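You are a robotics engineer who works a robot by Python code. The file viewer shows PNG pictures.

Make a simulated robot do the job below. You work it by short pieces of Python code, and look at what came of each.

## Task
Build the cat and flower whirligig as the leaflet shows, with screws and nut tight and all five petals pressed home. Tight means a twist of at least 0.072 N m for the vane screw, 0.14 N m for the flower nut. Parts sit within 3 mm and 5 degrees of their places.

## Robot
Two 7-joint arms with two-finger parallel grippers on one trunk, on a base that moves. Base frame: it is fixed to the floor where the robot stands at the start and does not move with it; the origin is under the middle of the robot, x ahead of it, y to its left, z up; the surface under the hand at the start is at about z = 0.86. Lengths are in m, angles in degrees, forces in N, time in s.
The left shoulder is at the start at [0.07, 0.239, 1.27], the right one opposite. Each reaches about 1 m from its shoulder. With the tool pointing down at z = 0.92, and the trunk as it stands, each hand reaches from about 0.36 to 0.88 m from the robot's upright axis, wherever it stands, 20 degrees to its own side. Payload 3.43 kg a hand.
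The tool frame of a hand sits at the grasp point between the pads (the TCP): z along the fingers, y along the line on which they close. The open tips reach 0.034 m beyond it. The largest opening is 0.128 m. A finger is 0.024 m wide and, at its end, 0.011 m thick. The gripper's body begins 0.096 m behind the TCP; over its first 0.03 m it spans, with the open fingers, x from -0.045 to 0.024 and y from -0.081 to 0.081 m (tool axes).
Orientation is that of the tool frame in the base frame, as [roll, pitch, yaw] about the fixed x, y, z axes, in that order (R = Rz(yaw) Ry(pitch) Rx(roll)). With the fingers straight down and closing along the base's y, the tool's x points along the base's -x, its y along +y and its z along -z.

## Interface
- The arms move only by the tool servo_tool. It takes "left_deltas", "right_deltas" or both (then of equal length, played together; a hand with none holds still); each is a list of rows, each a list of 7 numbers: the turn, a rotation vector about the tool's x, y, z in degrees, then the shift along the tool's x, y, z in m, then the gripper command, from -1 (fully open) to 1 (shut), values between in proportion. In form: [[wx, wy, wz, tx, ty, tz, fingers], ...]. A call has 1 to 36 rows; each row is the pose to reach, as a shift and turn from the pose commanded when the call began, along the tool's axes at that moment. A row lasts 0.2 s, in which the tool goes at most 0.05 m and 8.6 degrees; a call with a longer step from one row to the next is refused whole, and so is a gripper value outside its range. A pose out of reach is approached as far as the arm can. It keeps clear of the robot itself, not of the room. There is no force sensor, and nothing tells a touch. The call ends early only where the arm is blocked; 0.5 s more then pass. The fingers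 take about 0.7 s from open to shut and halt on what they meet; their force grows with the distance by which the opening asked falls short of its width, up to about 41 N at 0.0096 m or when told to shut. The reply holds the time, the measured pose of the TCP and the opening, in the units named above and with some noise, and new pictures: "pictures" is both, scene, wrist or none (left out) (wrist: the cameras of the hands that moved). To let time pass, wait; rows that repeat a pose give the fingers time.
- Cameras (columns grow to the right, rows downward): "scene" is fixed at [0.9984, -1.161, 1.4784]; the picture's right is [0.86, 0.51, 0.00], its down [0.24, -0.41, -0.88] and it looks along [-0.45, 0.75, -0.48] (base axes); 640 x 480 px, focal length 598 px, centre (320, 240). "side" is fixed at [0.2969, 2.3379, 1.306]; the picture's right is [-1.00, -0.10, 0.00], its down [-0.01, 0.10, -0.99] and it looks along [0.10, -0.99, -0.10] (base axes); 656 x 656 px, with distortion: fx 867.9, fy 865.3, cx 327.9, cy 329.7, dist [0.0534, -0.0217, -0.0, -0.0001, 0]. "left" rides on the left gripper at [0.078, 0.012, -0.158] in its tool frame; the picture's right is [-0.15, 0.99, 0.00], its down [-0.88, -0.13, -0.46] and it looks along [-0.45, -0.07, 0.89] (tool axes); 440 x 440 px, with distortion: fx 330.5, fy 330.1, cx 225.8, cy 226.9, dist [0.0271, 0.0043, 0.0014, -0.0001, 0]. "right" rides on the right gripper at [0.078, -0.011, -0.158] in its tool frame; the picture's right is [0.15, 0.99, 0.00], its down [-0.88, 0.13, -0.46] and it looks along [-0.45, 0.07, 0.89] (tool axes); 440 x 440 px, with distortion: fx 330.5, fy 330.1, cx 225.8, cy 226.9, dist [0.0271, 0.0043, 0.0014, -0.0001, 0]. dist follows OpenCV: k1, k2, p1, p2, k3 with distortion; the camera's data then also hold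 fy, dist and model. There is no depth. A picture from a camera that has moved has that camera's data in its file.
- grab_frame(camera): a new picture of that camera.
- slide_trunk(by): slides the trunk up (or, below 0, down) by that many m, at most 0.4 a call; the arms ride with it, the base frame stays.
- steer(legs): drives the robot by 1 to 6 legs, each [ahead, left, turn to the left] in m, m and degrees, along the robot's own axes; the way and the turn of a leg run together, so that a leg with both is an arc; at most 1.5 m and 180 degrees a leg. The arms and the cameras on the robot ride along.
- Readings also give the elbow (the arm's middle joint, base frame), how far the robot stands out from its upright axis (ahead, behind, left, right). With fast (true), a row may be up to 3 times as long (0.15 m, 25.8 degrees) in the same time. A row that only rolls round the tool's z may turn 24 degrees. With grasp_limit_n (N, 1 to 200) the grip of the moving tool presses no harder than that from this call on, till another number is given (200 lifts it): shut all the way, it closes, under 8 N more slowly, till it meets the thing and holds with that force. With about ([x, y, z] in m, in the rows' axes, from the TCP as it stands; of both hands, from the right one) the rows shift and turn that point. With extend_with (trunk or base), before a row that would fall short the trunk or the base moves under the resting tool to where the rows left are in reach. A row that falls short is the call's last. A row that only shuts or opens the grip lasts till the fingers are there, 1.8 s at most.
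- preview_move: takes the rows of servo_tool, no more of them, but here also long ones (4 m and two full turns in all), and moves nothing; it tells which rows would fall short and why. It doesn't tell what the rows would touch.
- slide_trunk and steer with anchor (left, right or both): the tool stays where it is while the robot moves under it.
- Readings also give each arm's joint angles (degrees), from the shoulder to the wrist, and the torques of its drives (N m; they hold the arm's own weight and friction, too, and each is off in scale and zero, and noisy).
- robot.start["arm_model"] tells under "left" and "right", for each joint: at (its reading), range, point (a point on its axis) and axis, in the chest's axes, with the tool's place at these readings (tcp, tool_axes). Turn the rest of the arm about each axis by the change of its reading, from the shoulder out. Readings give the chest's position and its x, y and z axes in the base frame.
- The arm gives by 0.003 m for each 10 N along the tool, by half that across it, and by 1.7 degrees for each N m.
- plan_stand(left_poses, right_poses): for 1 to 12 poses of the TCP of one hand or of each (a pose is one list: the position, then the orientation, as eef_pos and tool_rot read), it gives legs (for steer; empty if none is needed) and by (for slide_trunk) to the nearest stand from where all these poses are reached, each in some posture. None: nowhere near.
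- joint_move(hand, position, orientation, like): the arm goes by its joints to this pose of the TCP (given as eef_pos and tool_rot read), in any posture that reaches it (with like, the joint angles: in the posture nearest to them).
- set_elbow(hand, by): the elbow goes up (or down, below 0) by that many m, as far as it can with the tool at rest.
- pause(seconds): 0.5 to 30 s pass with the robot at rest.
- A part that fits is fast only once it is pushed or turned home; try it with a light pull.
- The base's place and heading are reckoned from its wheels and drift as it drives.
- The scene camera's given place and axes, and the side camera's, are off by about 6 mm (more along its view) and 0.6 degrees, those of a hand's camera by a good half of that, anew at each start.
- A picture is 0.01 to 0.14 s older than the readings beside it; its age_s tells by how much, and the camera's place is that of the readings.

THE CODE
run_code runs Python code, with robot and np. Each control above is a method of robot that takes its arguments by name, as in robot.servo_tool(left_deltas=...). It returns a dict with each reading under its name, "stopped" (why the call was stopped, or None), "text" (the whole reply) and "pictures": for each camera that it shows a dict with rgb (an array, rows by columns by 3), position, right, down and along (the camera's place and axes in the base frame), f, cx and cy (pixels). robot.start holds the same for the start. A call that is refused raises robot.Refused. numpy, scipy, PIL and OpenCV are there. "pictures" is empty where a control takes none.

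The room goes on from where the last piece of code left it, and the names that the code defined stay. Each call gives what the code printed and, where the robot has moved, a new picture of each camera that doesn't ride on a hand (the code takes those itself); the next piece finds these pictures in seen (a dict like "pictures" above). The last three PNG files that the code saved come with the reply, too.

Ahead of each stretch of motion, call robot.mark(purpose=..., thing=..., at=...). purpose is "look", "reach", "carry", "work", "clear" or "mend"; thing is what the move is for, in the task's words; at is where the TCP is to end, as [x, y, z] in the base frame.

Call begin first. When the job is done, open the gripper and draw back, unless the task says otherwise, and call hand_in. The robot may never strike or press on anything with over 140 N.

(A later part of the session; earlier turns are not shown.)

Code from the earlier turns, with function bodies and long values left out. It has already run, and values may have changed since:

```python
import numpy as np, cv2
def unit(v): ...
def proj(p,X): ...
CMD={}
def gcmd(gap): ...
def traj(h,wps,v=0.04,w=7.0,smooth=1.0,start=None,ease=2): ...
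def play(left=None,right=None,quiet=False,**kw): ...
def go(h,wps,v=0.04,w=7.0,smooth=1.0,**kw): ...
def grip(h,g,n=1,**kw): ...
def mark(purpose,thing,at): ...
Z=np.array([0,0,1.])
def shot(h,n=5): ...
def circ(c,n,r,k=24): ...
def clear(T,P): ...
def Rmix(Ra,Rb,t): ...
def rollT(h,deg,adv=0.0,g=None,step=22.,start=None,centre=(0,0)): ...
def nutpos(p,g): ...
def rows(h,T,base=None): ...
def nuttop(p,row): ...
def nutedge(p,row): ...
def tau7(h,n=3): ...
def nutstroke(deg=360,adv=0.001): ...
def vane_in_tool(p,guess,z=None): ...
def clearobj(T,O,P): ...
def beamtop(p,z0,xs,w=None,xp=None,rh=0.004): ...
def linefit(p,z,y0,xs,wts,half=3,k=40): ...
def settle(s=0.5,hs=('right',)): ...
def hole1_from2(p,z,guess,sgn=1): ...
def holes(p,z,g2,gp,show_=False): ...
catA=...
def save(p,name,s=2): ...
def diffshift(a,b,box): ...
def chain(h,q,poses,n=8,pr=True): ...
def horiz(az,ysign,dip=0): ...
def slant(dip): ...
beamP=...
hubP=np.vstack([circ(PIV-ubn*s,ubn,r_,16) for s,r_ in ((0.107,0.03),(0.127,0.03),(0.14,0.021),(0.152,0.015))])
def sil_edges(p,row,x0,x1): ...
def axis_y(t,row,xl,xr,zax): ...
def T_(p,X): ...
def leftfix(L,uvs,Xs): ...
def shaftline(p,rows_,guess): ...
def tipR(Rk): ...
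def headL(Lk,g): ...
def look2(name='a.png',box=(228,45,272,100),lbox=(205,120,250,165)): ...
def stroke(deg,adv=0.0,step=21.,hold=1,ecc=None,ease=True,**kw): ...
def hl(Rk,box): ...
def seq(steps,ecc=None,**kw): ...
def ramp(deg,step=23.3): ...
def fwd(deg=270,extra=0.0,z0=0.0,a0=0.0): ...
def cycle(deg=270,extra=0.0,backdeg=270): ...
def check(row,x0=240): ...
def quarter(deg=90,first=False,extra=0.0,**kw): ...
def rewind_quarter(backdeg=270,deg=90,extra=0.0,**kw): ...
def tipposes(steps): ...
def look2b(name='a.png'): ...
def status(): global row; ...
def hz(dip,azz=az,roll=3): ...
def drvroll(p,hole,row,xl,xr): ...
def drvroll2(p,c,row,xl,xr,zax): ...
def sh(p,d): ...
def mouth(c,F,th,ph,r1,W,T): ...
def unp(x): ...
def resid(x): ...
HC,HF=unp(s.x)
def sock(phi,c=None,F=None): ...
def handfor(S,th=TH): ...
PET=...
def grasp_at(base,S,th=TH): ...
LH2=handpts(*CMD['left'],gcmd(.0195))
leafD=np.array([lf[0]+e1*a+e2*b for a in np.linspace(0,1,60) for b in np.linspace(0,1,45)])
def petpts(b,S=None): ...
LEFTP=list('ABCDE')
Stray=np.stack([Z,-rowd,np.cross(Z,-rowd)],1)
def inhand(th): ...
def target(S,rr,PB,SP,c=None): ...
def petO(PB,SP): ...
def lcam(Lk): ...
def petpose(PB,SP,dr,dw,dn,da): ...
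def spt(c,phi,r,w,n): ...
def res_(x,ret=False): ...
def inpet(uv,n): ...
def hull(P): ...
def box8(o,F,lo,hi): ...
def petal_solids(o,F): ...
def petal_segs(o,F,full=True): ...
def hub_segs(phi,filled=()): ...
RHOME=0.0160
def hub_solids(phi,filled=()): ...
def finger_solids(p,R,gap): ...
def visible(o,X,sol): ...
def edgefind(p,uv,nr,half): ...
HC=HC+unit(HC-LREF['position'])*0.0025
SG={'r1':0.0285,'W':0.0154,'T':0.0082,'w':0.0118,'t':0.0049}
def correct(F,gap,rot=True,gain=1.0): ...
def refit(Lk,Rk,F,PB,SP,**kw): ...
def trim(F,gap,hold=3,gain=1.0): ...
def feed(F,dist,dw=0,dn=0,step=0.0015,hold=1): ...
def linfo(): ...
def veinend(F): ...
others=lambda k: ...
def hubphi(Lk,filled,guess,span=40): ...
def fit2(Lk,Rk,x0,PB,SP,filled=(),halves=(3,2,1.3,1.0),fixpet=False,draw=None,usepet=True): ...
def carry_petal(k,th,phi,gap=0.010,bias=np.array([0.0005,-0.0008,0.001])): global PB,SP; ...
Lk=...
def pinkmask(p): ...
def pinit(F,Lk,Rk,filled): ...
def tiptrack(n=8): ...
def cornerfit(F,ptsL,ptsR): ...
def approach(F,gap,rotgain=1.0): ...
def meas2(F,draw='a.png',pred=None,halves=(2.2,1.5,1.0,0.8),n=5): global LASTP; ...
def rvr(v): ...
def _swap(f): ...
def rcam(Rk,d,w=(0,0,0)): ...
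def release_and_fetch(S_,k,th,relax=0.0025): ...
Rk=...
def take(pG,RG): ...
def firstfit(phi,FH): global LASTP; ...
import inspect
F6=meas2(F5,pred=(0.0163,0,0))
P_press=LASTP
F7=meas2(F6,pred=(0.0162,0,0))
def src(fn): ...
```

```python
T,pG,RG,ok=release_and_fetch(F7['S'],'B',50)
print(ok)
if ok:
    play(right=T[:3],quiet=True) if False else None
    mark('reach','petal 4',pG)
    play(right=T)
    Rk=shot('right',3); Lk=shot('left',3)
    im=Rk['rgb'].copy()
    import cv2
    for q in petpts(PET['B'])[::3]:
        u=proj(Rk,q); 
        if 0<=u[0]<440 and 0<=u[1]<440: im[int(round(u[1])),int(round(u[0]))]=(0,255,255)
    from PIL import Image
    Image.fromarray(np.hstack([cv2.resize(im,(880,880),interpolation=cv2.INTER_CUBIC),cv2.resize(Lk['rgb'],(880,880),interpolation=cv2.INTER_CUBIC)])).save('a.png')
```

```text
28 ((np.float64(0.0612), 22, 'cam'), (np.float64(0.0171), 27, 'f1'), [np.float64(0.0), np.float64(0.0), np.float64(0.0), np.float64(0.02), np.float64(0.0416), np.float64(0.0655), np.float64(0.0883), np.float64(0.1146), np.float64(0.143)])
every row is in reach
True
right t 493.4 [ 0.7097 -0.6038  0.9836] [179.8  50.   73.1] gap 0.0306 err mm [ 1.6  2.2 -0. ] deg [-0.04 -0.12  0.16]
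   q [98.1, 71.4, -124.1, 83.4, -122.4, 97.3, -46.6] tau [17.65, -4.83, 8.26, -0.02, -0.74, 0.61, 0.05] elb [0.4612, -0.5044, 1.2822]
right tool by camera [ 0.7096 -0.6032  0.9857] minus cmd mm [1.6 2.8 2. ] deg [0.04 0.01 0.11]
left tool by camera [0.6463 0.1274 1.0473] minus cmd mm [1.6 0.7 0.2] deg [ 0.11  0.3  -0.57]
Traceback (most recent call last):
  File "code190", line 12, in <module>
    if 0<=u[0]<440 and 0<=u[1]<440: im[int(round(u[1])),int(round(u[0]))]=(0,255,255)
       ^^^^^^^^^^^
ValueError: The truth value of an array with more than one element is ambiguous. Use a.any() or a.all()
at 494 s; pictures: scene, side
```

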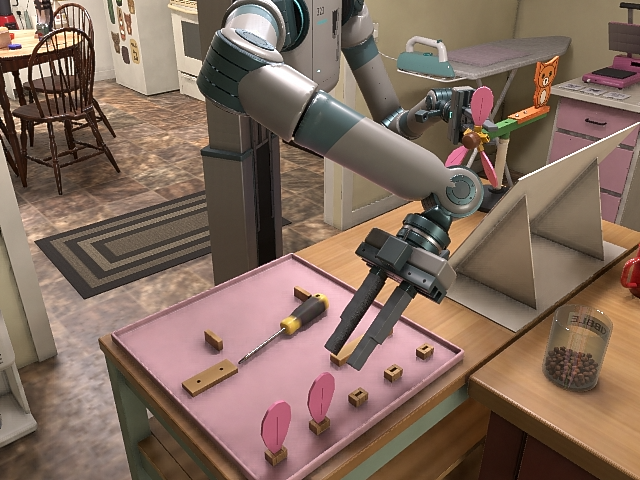

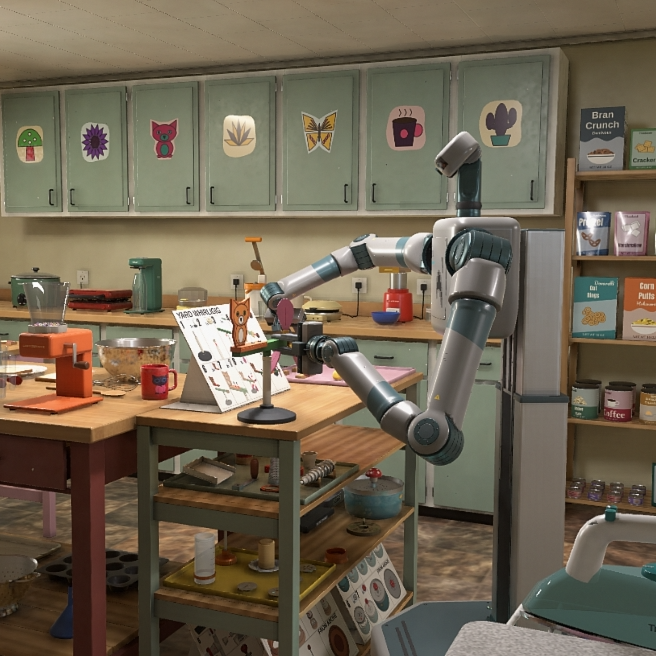

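```python
from PIL import Image
import cv2
def ovl(P,pts,sc=2):
    im=cv2.resize(P['rgb'],None,fx=sc,fy=sc,interpolation=cv2.INTER_CUBIC)
    U=np.atleast_2d(proj(P,pts))
    for u in U:
        cv2.circle(im,(int(round((u[0]+.5)*sc-.5)),int(round((u[1]+.5)*sc-.5))),1,(0,255,255),-1)
    return im
Image.fromarray(np.hstack([ovl(Rk,petpts(PET['B'])),cv2.resize(Lk['rgb'],(880,880),interpolation=cv2.INTER_CUBIC)])).save('a.png')
```

```text
Traceback (most recent call last):
  File "code191", line 9, in <module>
    Image.fromarray(np.hstack([ovl(Rk,petpts(PET['B'])),cv2.resize(Lk['rgb'],(880,880),interpolation=cv2.INTER_CUBIC)])).save('a.png')
    ~~~~~~~~~~~~~~~^^^^^^^^^^^^^^^^^^^^^^^^^^^^^^^^^^^^^^^^^^^^^^^^^^^^^^^^^^^^^^^^^^^^^^^^^^^^^^^^^^^^^^^^^^^^^^^^^^^^^
TypeError: Cannot handle this data type: (1, 1, 3), <f4
at 494 s; pictures: none, as the robot has not moved
```

```python
def u8(a): return np.clip(a,0,255).astype(np.uint8)
Image.fromarray(u8(np.hstack([ovl(Rk,petpts(PET['B'])),cv2.resize(Lk['rgb'],(880,880),interpolation=cv2.INTER_CUBIC)]))).save('a.png')
```

```text
at 494 s; pictures: a.png
```

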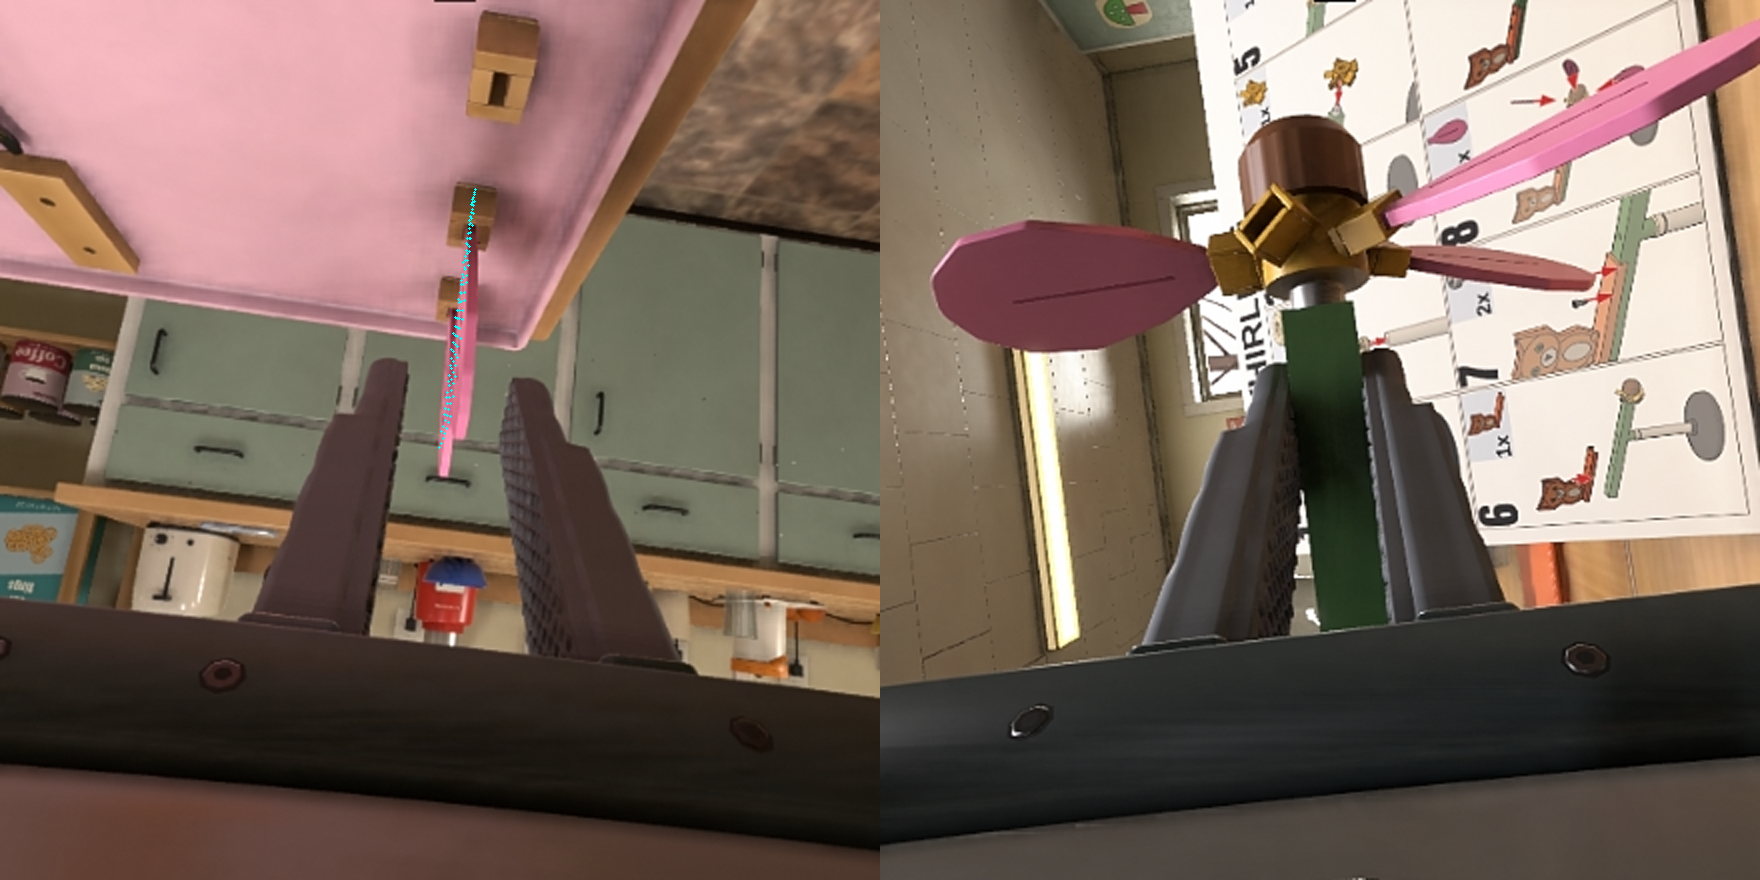

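```python
def zoomovl(P,box,sets,sc=6):
    x0,y0,x1,y1=box
    im=u8(cv2.resize(np.ascontiguousarray(P['rgb'][y0:y1,x0:x1]),None,fx=sc,fy=sc,interpolation=cv2.INTER_CUBIC))
    for pts,col in sets:
        for u in np.atleast_2d(proj(P,pts)):
            cv2.circle(im,(int(round((u[0]-x0+.5)*sc-.5)),int(round((u[1]-y0+.5)*sc-.5))),1,col,-1)
    return im
Rk2=shot('right',6)
line=np.array([pG+RG[:,2]*s for s in np.linspace(-0.04,0.034,30)])
a=zoomovl(Rk2,(180,80,290,250),[],6); b=zoomovl(Rk2,(180,80,290,250),[(petpts(PET['B']),(0,255,255)),(petpts(PET['A']),(0,255,0)),(line,(255,255,0))],6)
Image.fromarray(np.hstack([a,b])).save('a.png')
print(Stray.round(3))
```

```text
right tool by camera [ 0.7096 -0.6032  0.9857] minus cmd mm [1.6 2.8 2. ] deg [0.04 0.01 0.11]
[[ 0.    -0.291  0.957]
 [ 0.    -0.957 -0.291]
 [ 1.    -0.     0.   ]]
at 494 s; pictures: a.png
```

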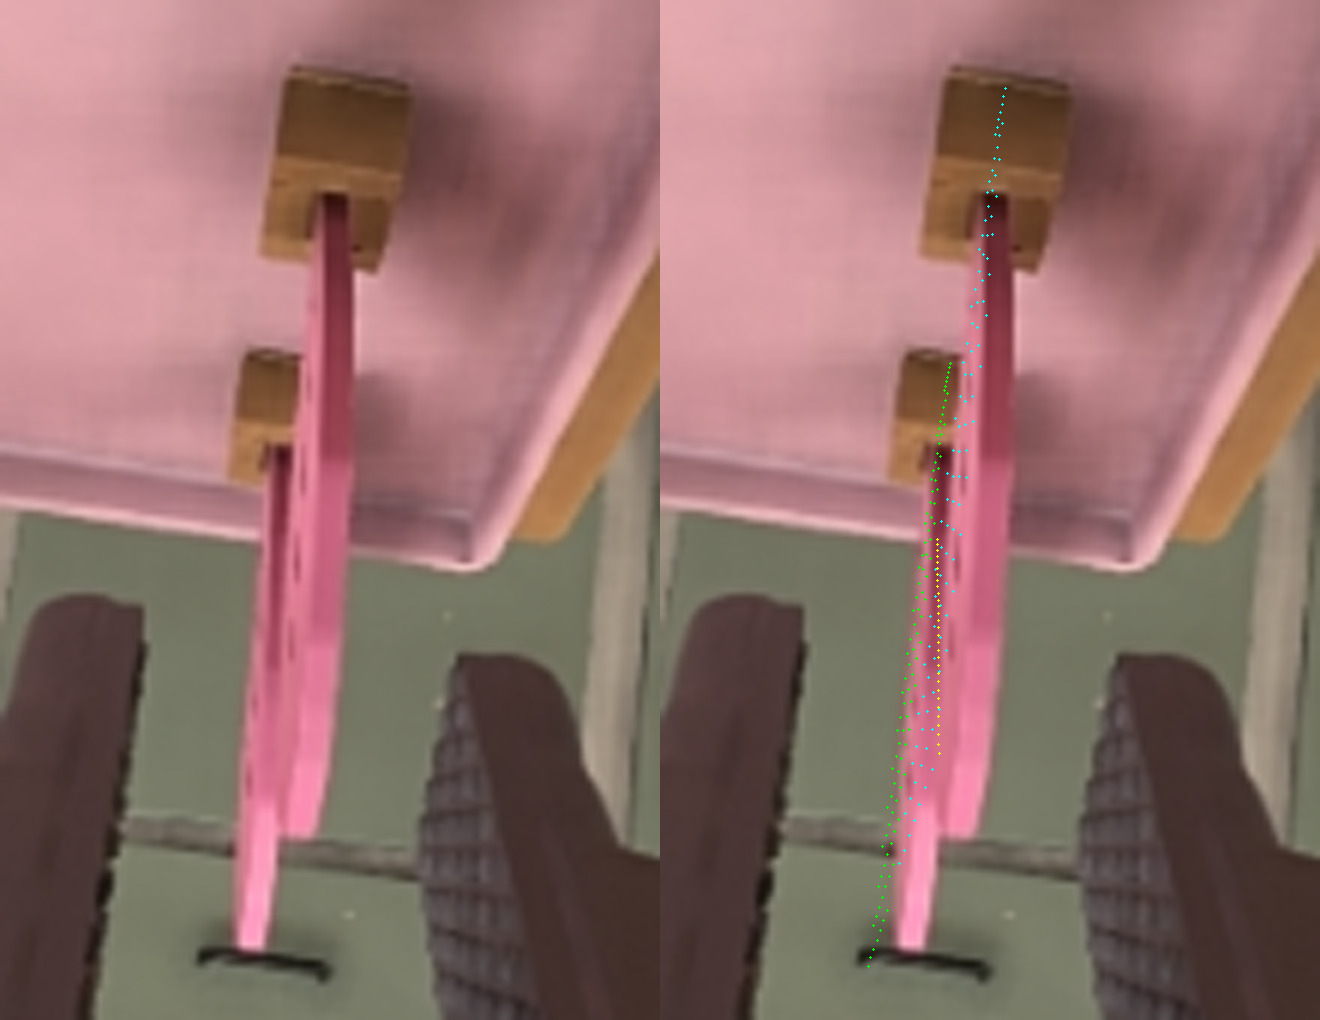

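```python
mark('reach','petal 4',pG)
pG2=pG-Stray[:,2]*0.0007
go('right',[(pG2-RG[:,2]*.03,RG,gcmd(.031),.5),(pG2,RG,gcmd(.027),.35)])
grip('right',1,grasp_limit_n=40)
Rk=shot('right',4)
FILLED=(1,2,4)
Lb=shot('left',4)
x,b=hubphi(Lb,FILLED,72,12)
FH=fit2(Lb,None,x,None,None,filled=FILLED,usepet=False,halves=(2.5,1.5,1.0),draw='a.png')
Image.fromarray(zoomovl(Rk,(150,40,320,280),[(petpts(PET['B']),(0,255,255))],4)).save('b.png')
```

```text
right t 495.7 [ 0.6937 -0.6533  0.9402] [-179.7   50.    73.2] gap 0.0276 err mm [ 1.   0.9 -1. ] deg [ 0.06  0.18 -0.12]
   q [92.3, 72.7, -123.9, 77.3, -123.7, 89.4, -48.9] tau [17.27, -0.88, 7.9, -1.37, -1.01, 0.57, -0.02] elb [0.452, -0.5092, 1.2663]
right t 496.3 [ 0.6937 -0.6534  0.9407] [179.6  50.4  72.9] gap 0.0032 err mm [ 1.   0.8 -0.5] deg [-0.46 -0.13  0.12]
   q [92.3, 72.8, -124.0, 77.6, -124.1, 89.5, -48.3] tau [14.56, -0.83, 6.43, -1.92, -0.72, 0.6, 0.05] elb [0.4499, -0.508, 1.262]
right tool by camera [ 0.6948 -0.653   0.9401] minus cmd mm [ 2.1  1.2 -1.1] deg [-0.4  -0.05  0.08]
left tool by camera [0.6462 0.1274 1.0472] minus cmd mm [1.6 0.7 0.1] deg [ 0.13  0.28 -0.62]
phi 74.3 med 0.17 n [355]  camR [0. 0. 0.] camL [-0.   0.5 -0.1] tilt [-1.08 -0.15]
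at 497 s; pictures: scene, side, a.png, b.png
```

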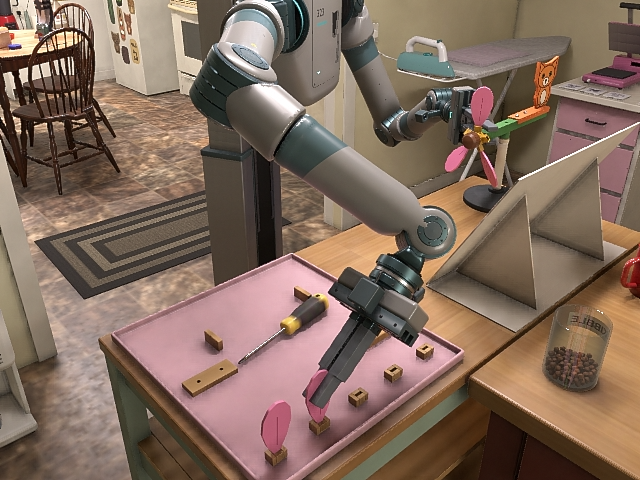

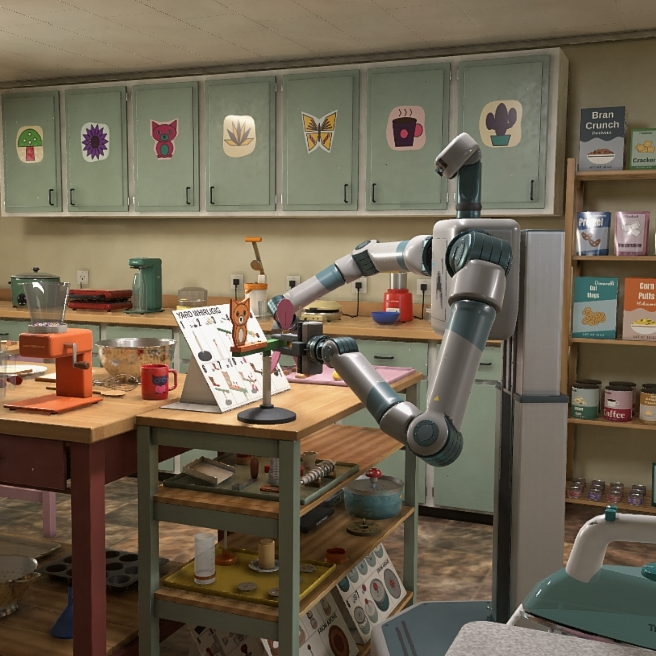

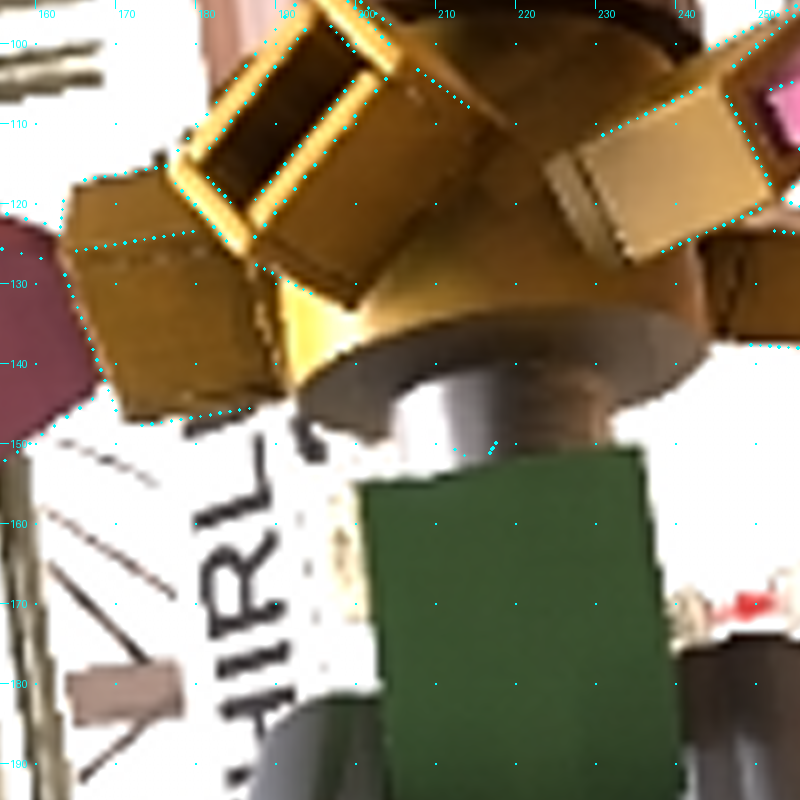

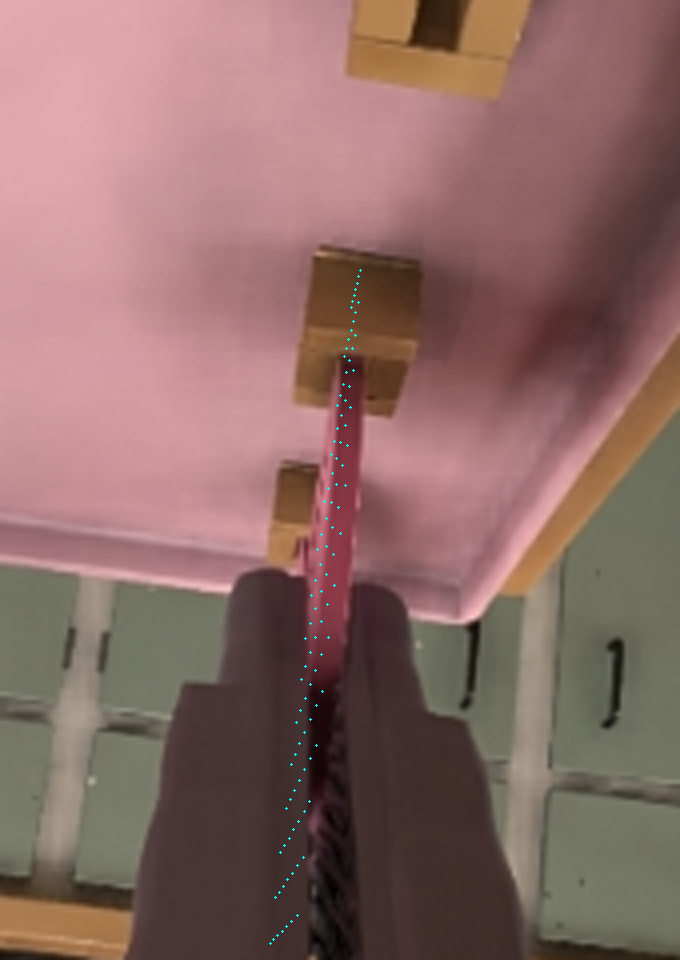

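```python
phi=74.3; S_=sock(phi); out=unit(S_[:,0]+Z*0.8)
sets=[]
for off,col in ((0*out,(0,255,255)),(out*0.028,(0,255,0)),(Z*0.022+S_[:,0]*0.008,(0,0,255))):
    sets.append((petpts(HC+S_[:,0]*(SG['r1']+0.009)+off,S_),col))
Image.fromarray(zoomovl(Lb,(90,70,290,260),sets,5)).save('a.png')
```

```text
at 497 s; pictures: a.png
```

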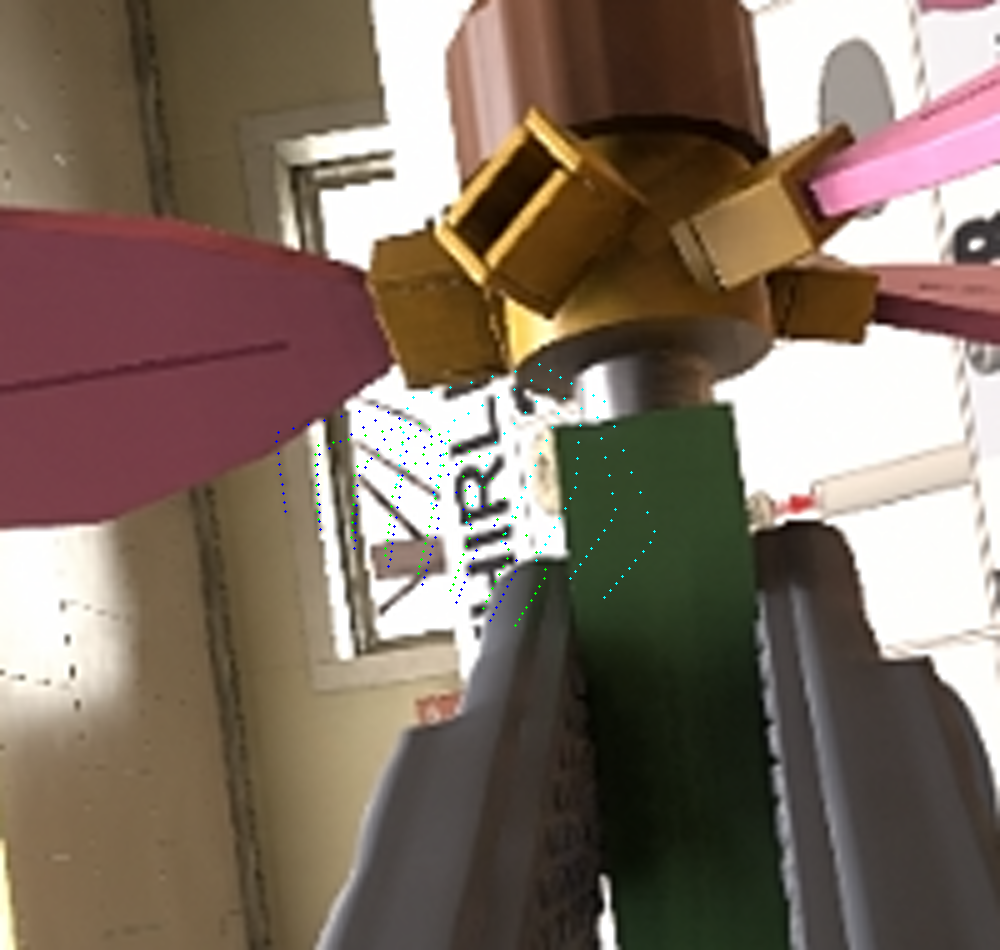

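```python
_hs=hub_solids
def hub_solids(phi,filled=()):
    ax=HF[:,2]
    return _hs(phi,filled)+[hull(np.vstack([circ(HC+ax*a,ax,0.0085) for a in (-.0186,-.01)]))]
PB,SP=inhand(50); PB=PB+SP@np.array([0.0012,0,0]); phi=74.3; S_=sock(phi)
bias=np.array([0.0025,0.0015,-0.0005])
pT,RT=target(S_,SG['r1']+0.009,PB,SP); pT=pT-bias
pW=pT+Z*0.019+S_[:,0]*0.008
pr,Rr=CMD['right']
w=[(pr+Z*.022,Rr,1,.3),(pr+np.array([-0.015,0.0,.08]),Rr,1,.8),(np.array([0.68,-0.44,1.13]),Rmix(Rr,RT,.25),1),(np.array([0.70,-0.12,1.19]),Rmix(Rr,RT,.78),1),(pW+np.array([-0.006,-0.025,0.03]),RT,1,.7),(pW,RT,1,.3)]
T=traj('right',w,v=.042,w=7.8); T=T+[T[-1]]
O=petO(PB,SP); oth=[petpts(PET['A'])]
fl=np.vstack([hubP,beamP,LH2]+[petpts(HC+sock(phi+72*j)[:,0]*RHOME,sock(phi+72*j)) for j in FILLED])
print(len(T),pW,[clear(T,leafD),clear(T,fl),clearobj(T,O,fl),clearobj(T,O,leafD),clearobj(T,O,np.vstack(oth)),clear(T,catA)])
print(robot.preview_move(right_deltas=rows('right',T[:36]))['text'])
Tf=T[:-1]+traj('right',[],v=.04) if False else None
pI,_=target(S_,0.008,PB,SP)
print(robot.preview_move(right_deltas=rows('right',T[:-1][-34:]+[(pT,RT,1),(pI,RT,1)]))['text'])
```

```text
31 [0.7492 0.0321 1.1075] [(np.float64(0.0566), 30, 'body'), (np.float64(0.0643), 27, 'f1'), (np.float64(0.0243), 29), (np.float64(0.0964), 29), (np.float64(0.0287), 3), (np.float64(0.2261), 29, 'f1')]
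every row is in reach
every row is in reach
at 497 s; pictures: scene, side
```

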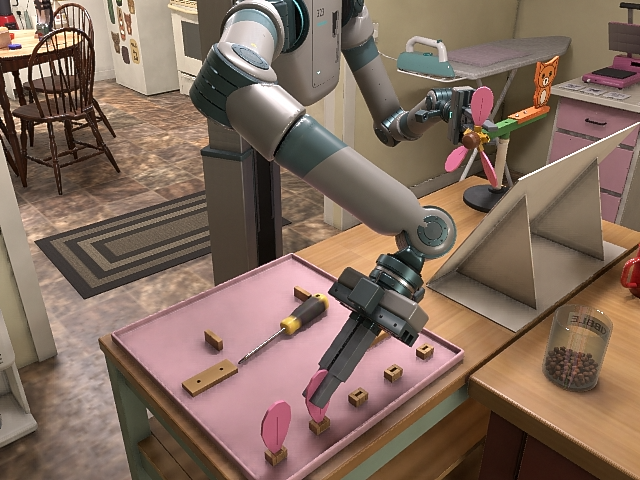

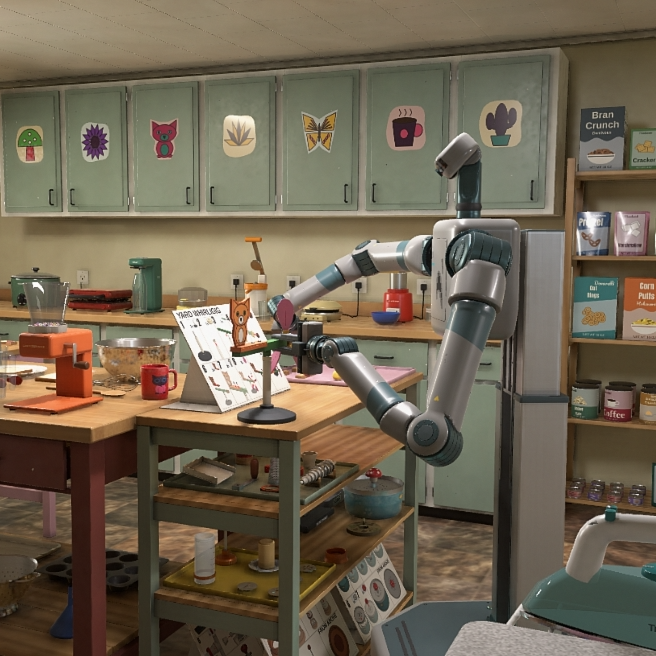

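```python
LEFTP.remove('B')
mark('carry','petal 4',pW)
play(right=T)
F1=firstfit(phi,FH)
Lk,Rk=LASTP
Image.fromarray(np.hstack([u8(cv2.resize(Lk['rgb'],(880,880),interpolation=cv2.INTER_CUBIC)),u8(cv2.resize(Rk['rgb'],(880,880),interpolation=cv2.INTER_CUBIC))])).save('b.png')
```

```text
right t 503.7 [0.7524 0.0342 1.1064] [ 145.4  -17.6 -174.1] gap 0.0032 err mm [ 3.2  2.1 -1.1] deg [-0.28 -0.05 -0.21]
   q [92.5, 44.3, -90.8, 90.2, -53.2, 74.7, -129.3] tau [25.24, -0.72, 10.43, 0.57, 0.44, -0.38, 0.0] elb [0.6015, -0.3551, 1.2891]
right tool by camera [0.752  0.0325 1.1058] minus cmd mm [ 2.8  0.5 -1.7] deg [-0.3   0.06 -0.16]
left tool by camera [0.6453 0.127  1.0487] minus cmd mm [0.6 0.3 1.6] deg [ 0.07  0.24 -0.75]
phi 72.4 med 0.23 n [414, 356] stem r,w,n mm [51.66 -9.76  9.28] rot [-0.73  2.25 -0.52] inhand [ 1.13  3.21 -1.41] camR [-0.6  1.7  0.3] camL [ 0.2  0.3 -0.1] tilt [-1.02 -0.08]
init [0.9394 0.001  0.003  0.    ]
phi 72.4 med 0.20 n [421, 361] stem r,w,n mm [51.53 -9.78  9.39] rot [-0.82  2.12  0.78] inhand [ 1.16  2.97 -0.17] camR [-0.5  2.5  0.2] camL [ 0.1  0.3 -0.1] tilt [-1.17 -0.09]
at 504 s; pictures: scene, side, a.png, b.png
```

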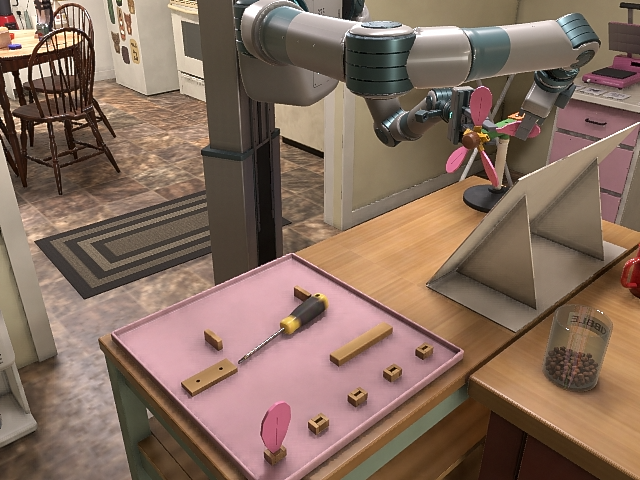

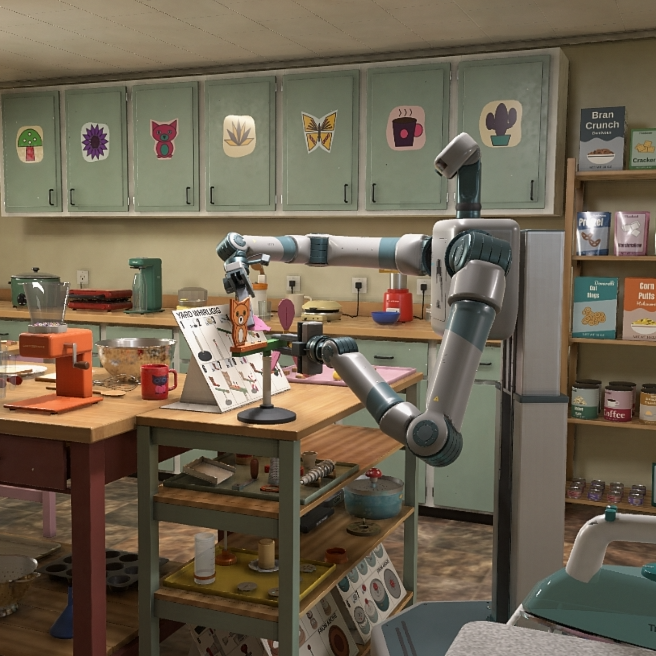

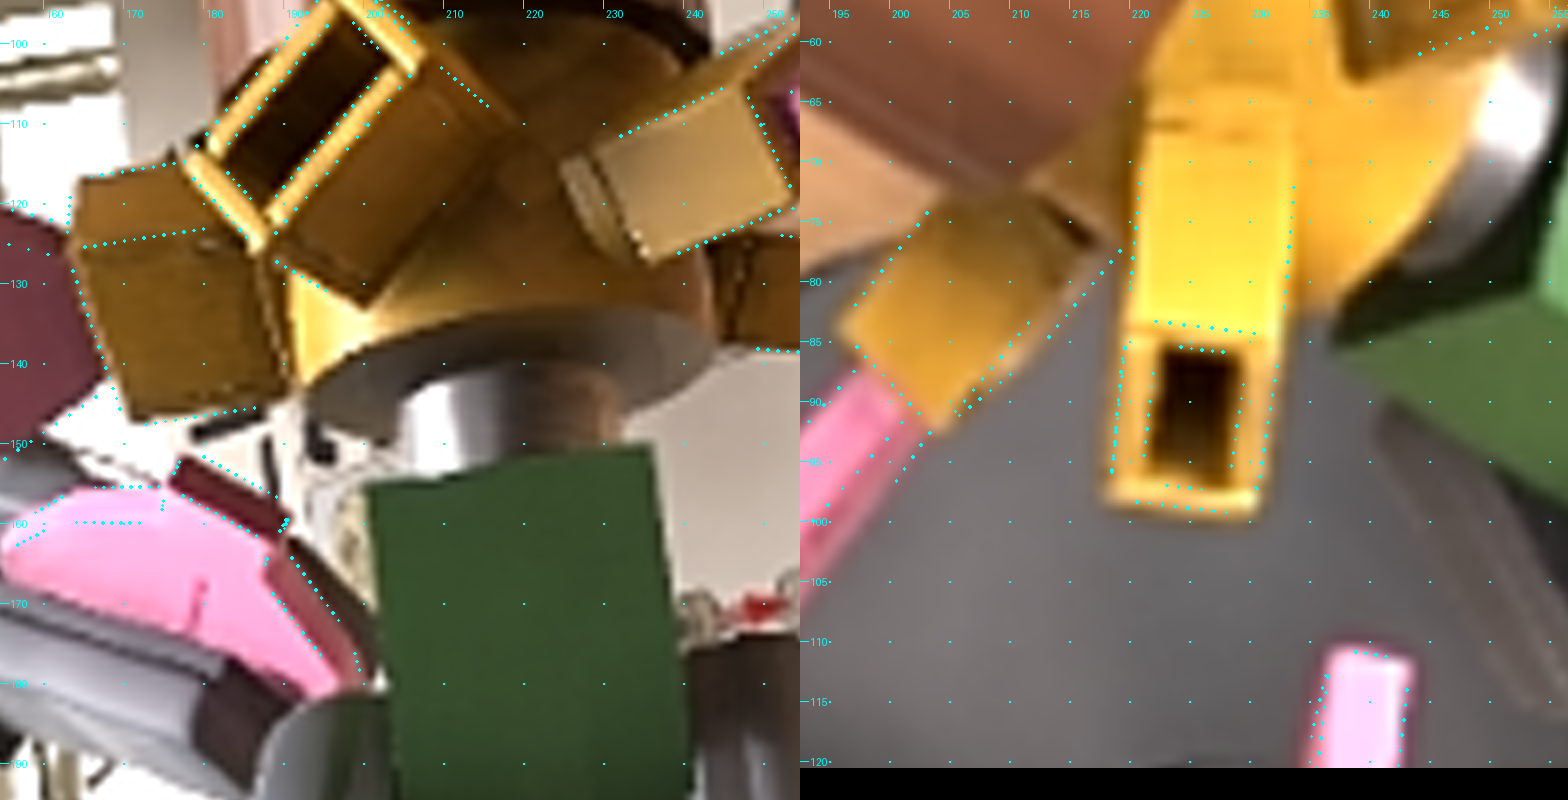

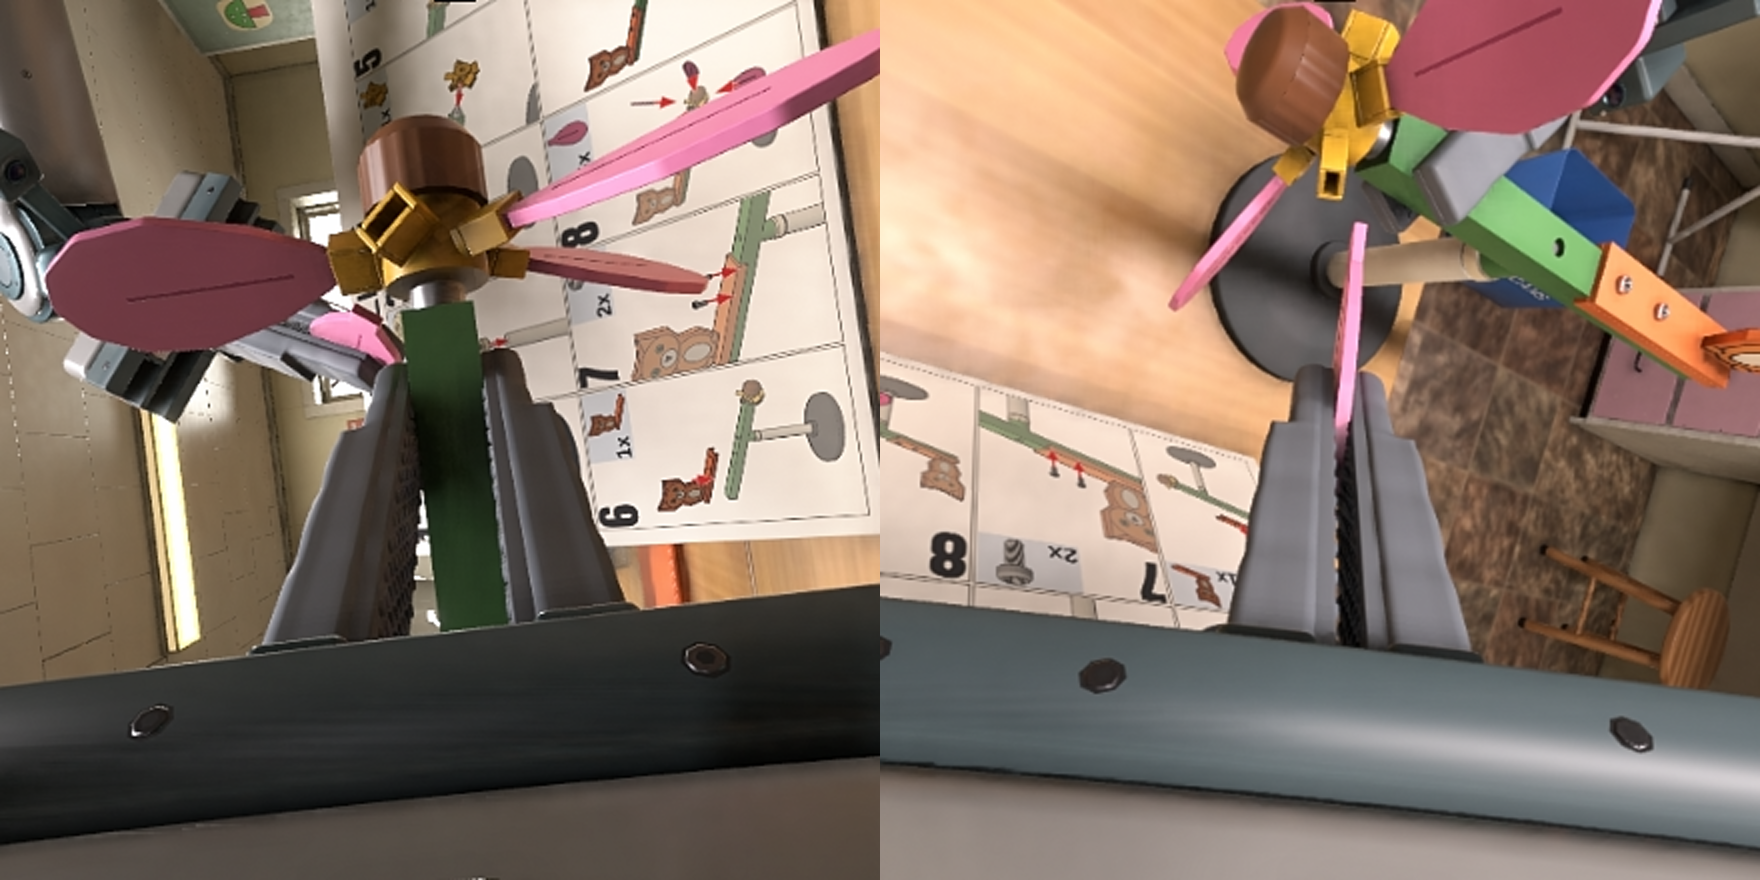

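```python
def segpts(G,n=8): return np.vstack([np.linspace(a,b,n) for a,b in G])
def showfit(F,boxL,boxR,name='a.png',sL=18,sR=18):
    G=petal_segs(F['pw'],F['Sw']); X=segpts(G)
    a0=zoomovl(F['Lq'],boxL,[],sL); a=zoomovl(F['Lq'],boxL,[(X,(0,255,255))],sL)
    b=zoomovl(F['Rq'],boxR,[(X,(0,255,255)),(segpts(hub_segs(F['x'][3],FILLED)[:12]),(0,0,255))],sR)
    H=max(a.shape[0]*2,b.shape[0]); o=np.zeros((H,a.shape[1]+b.shape[1],3),np.uint8)
    o[:a.shape[0],:a.shape[1]]=a0; o[a.shape[0]:2*a.shape[0],:a.shape[1]]=a; o[:b.shape[0],a.shape[1]:]=b
    Image.fromarray(o).save(name)
showfit(F1,(160,145,205,175),(212,78,252,138))
```

```text
at 504 s; pictures: a.png
```

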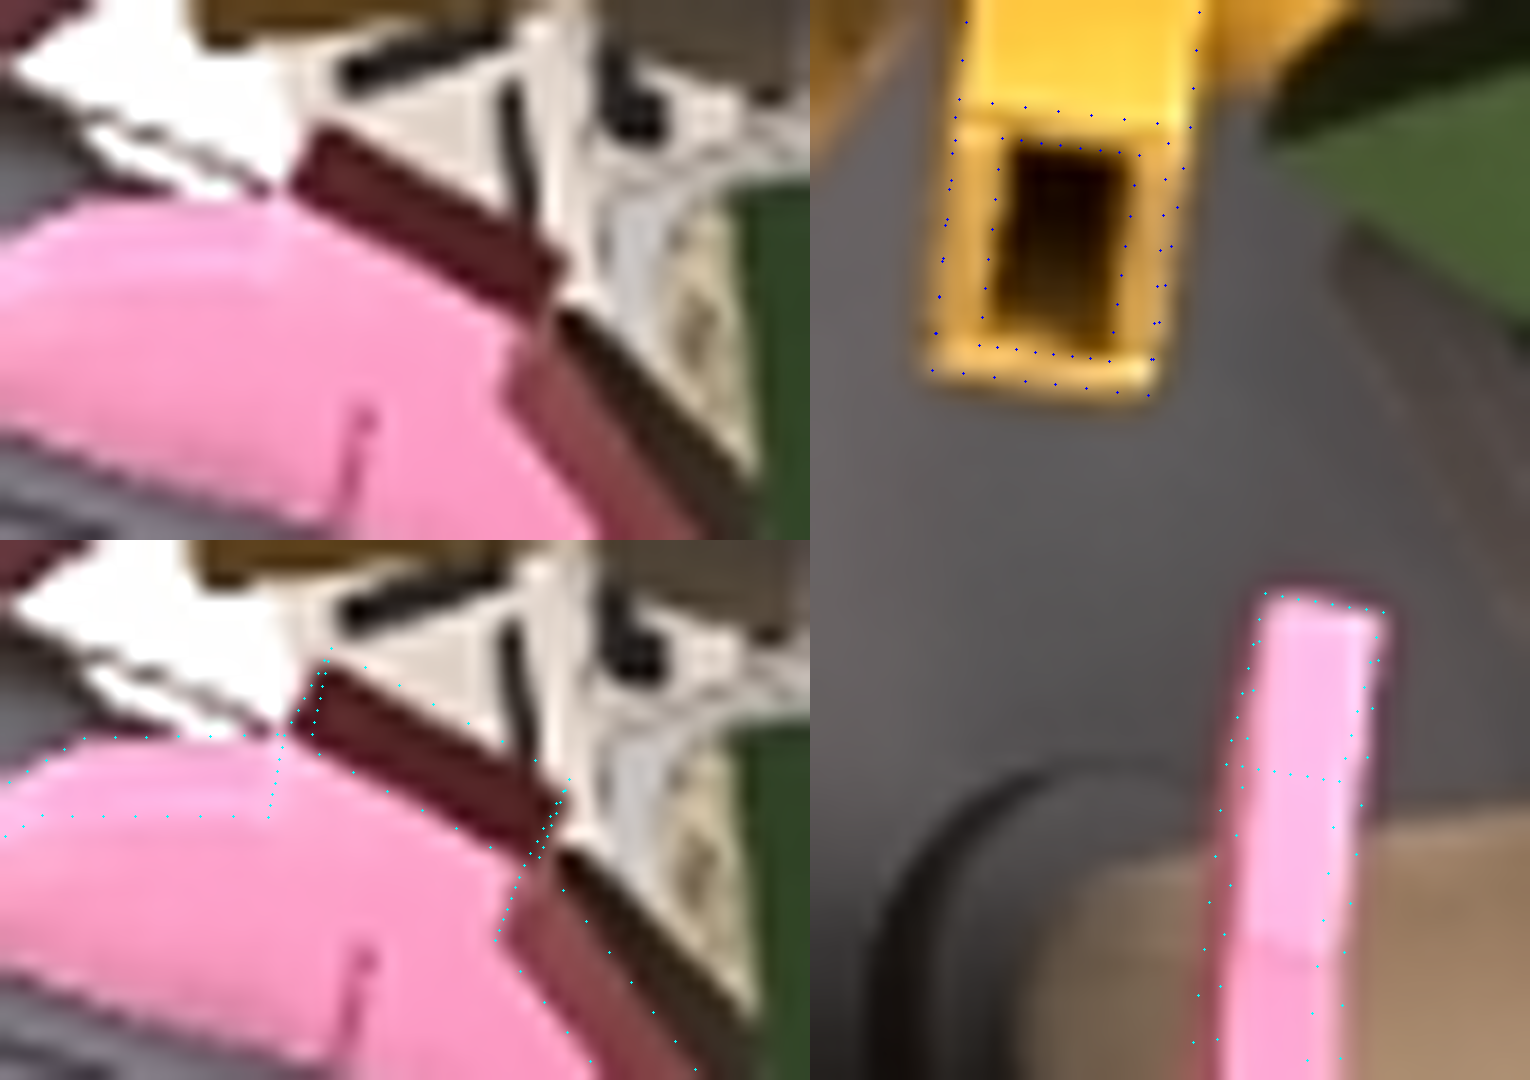

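```python
R0=shot('right',1) if False else None
d=approach(F1,0.0025,0.8)
F2=meas2(F1,pred=(0.031,0,0))
showfit(F2,(180,135,225,175),(212,90,252,150),name='b.png',sL=14,sR=18)
```

```text
right t 505.6 [0.7336 0.037  1.0893] [ 145.6  -15.9 -173. ] gap 0.0032 err mm [ 0.2  1.3 -1. ] deg [-0.15 -0.26 -0.25]
   q [92.3, 45.4, -92.6, 94.7, -54.8, 71.2, -129.0] tau [25.63, -0.17, 11.12, 0.6, 0.45, -0.39, 0.11] elb [0.6016, -0.3599, 1.2851]
right tool by camera [0.7354 0.0366 1.0893] minus cmd mm [ 2.   0.9 -0.9] deg [-0.24 -0.16 -0.12]
left tool by camera [0.6453 0.127  1.0487] minus cmd mm [0.6 0.3 1.6] deg [ 0.07  0.24 -0.76]
phi 72.5 med 0.20 n [349, 349] stem r,w,n mm [30.12 -1.03  0.57] rot [-0.26  0.28  0.03] inhand [ 1.15  2.97 -0.17] camR [-1.   1.9  0.4] camL [-0.1  0.5 -0.1] tilt [-1.16 -0.18]
at 506 s; pictures: scene, side, a.png, b.png
```

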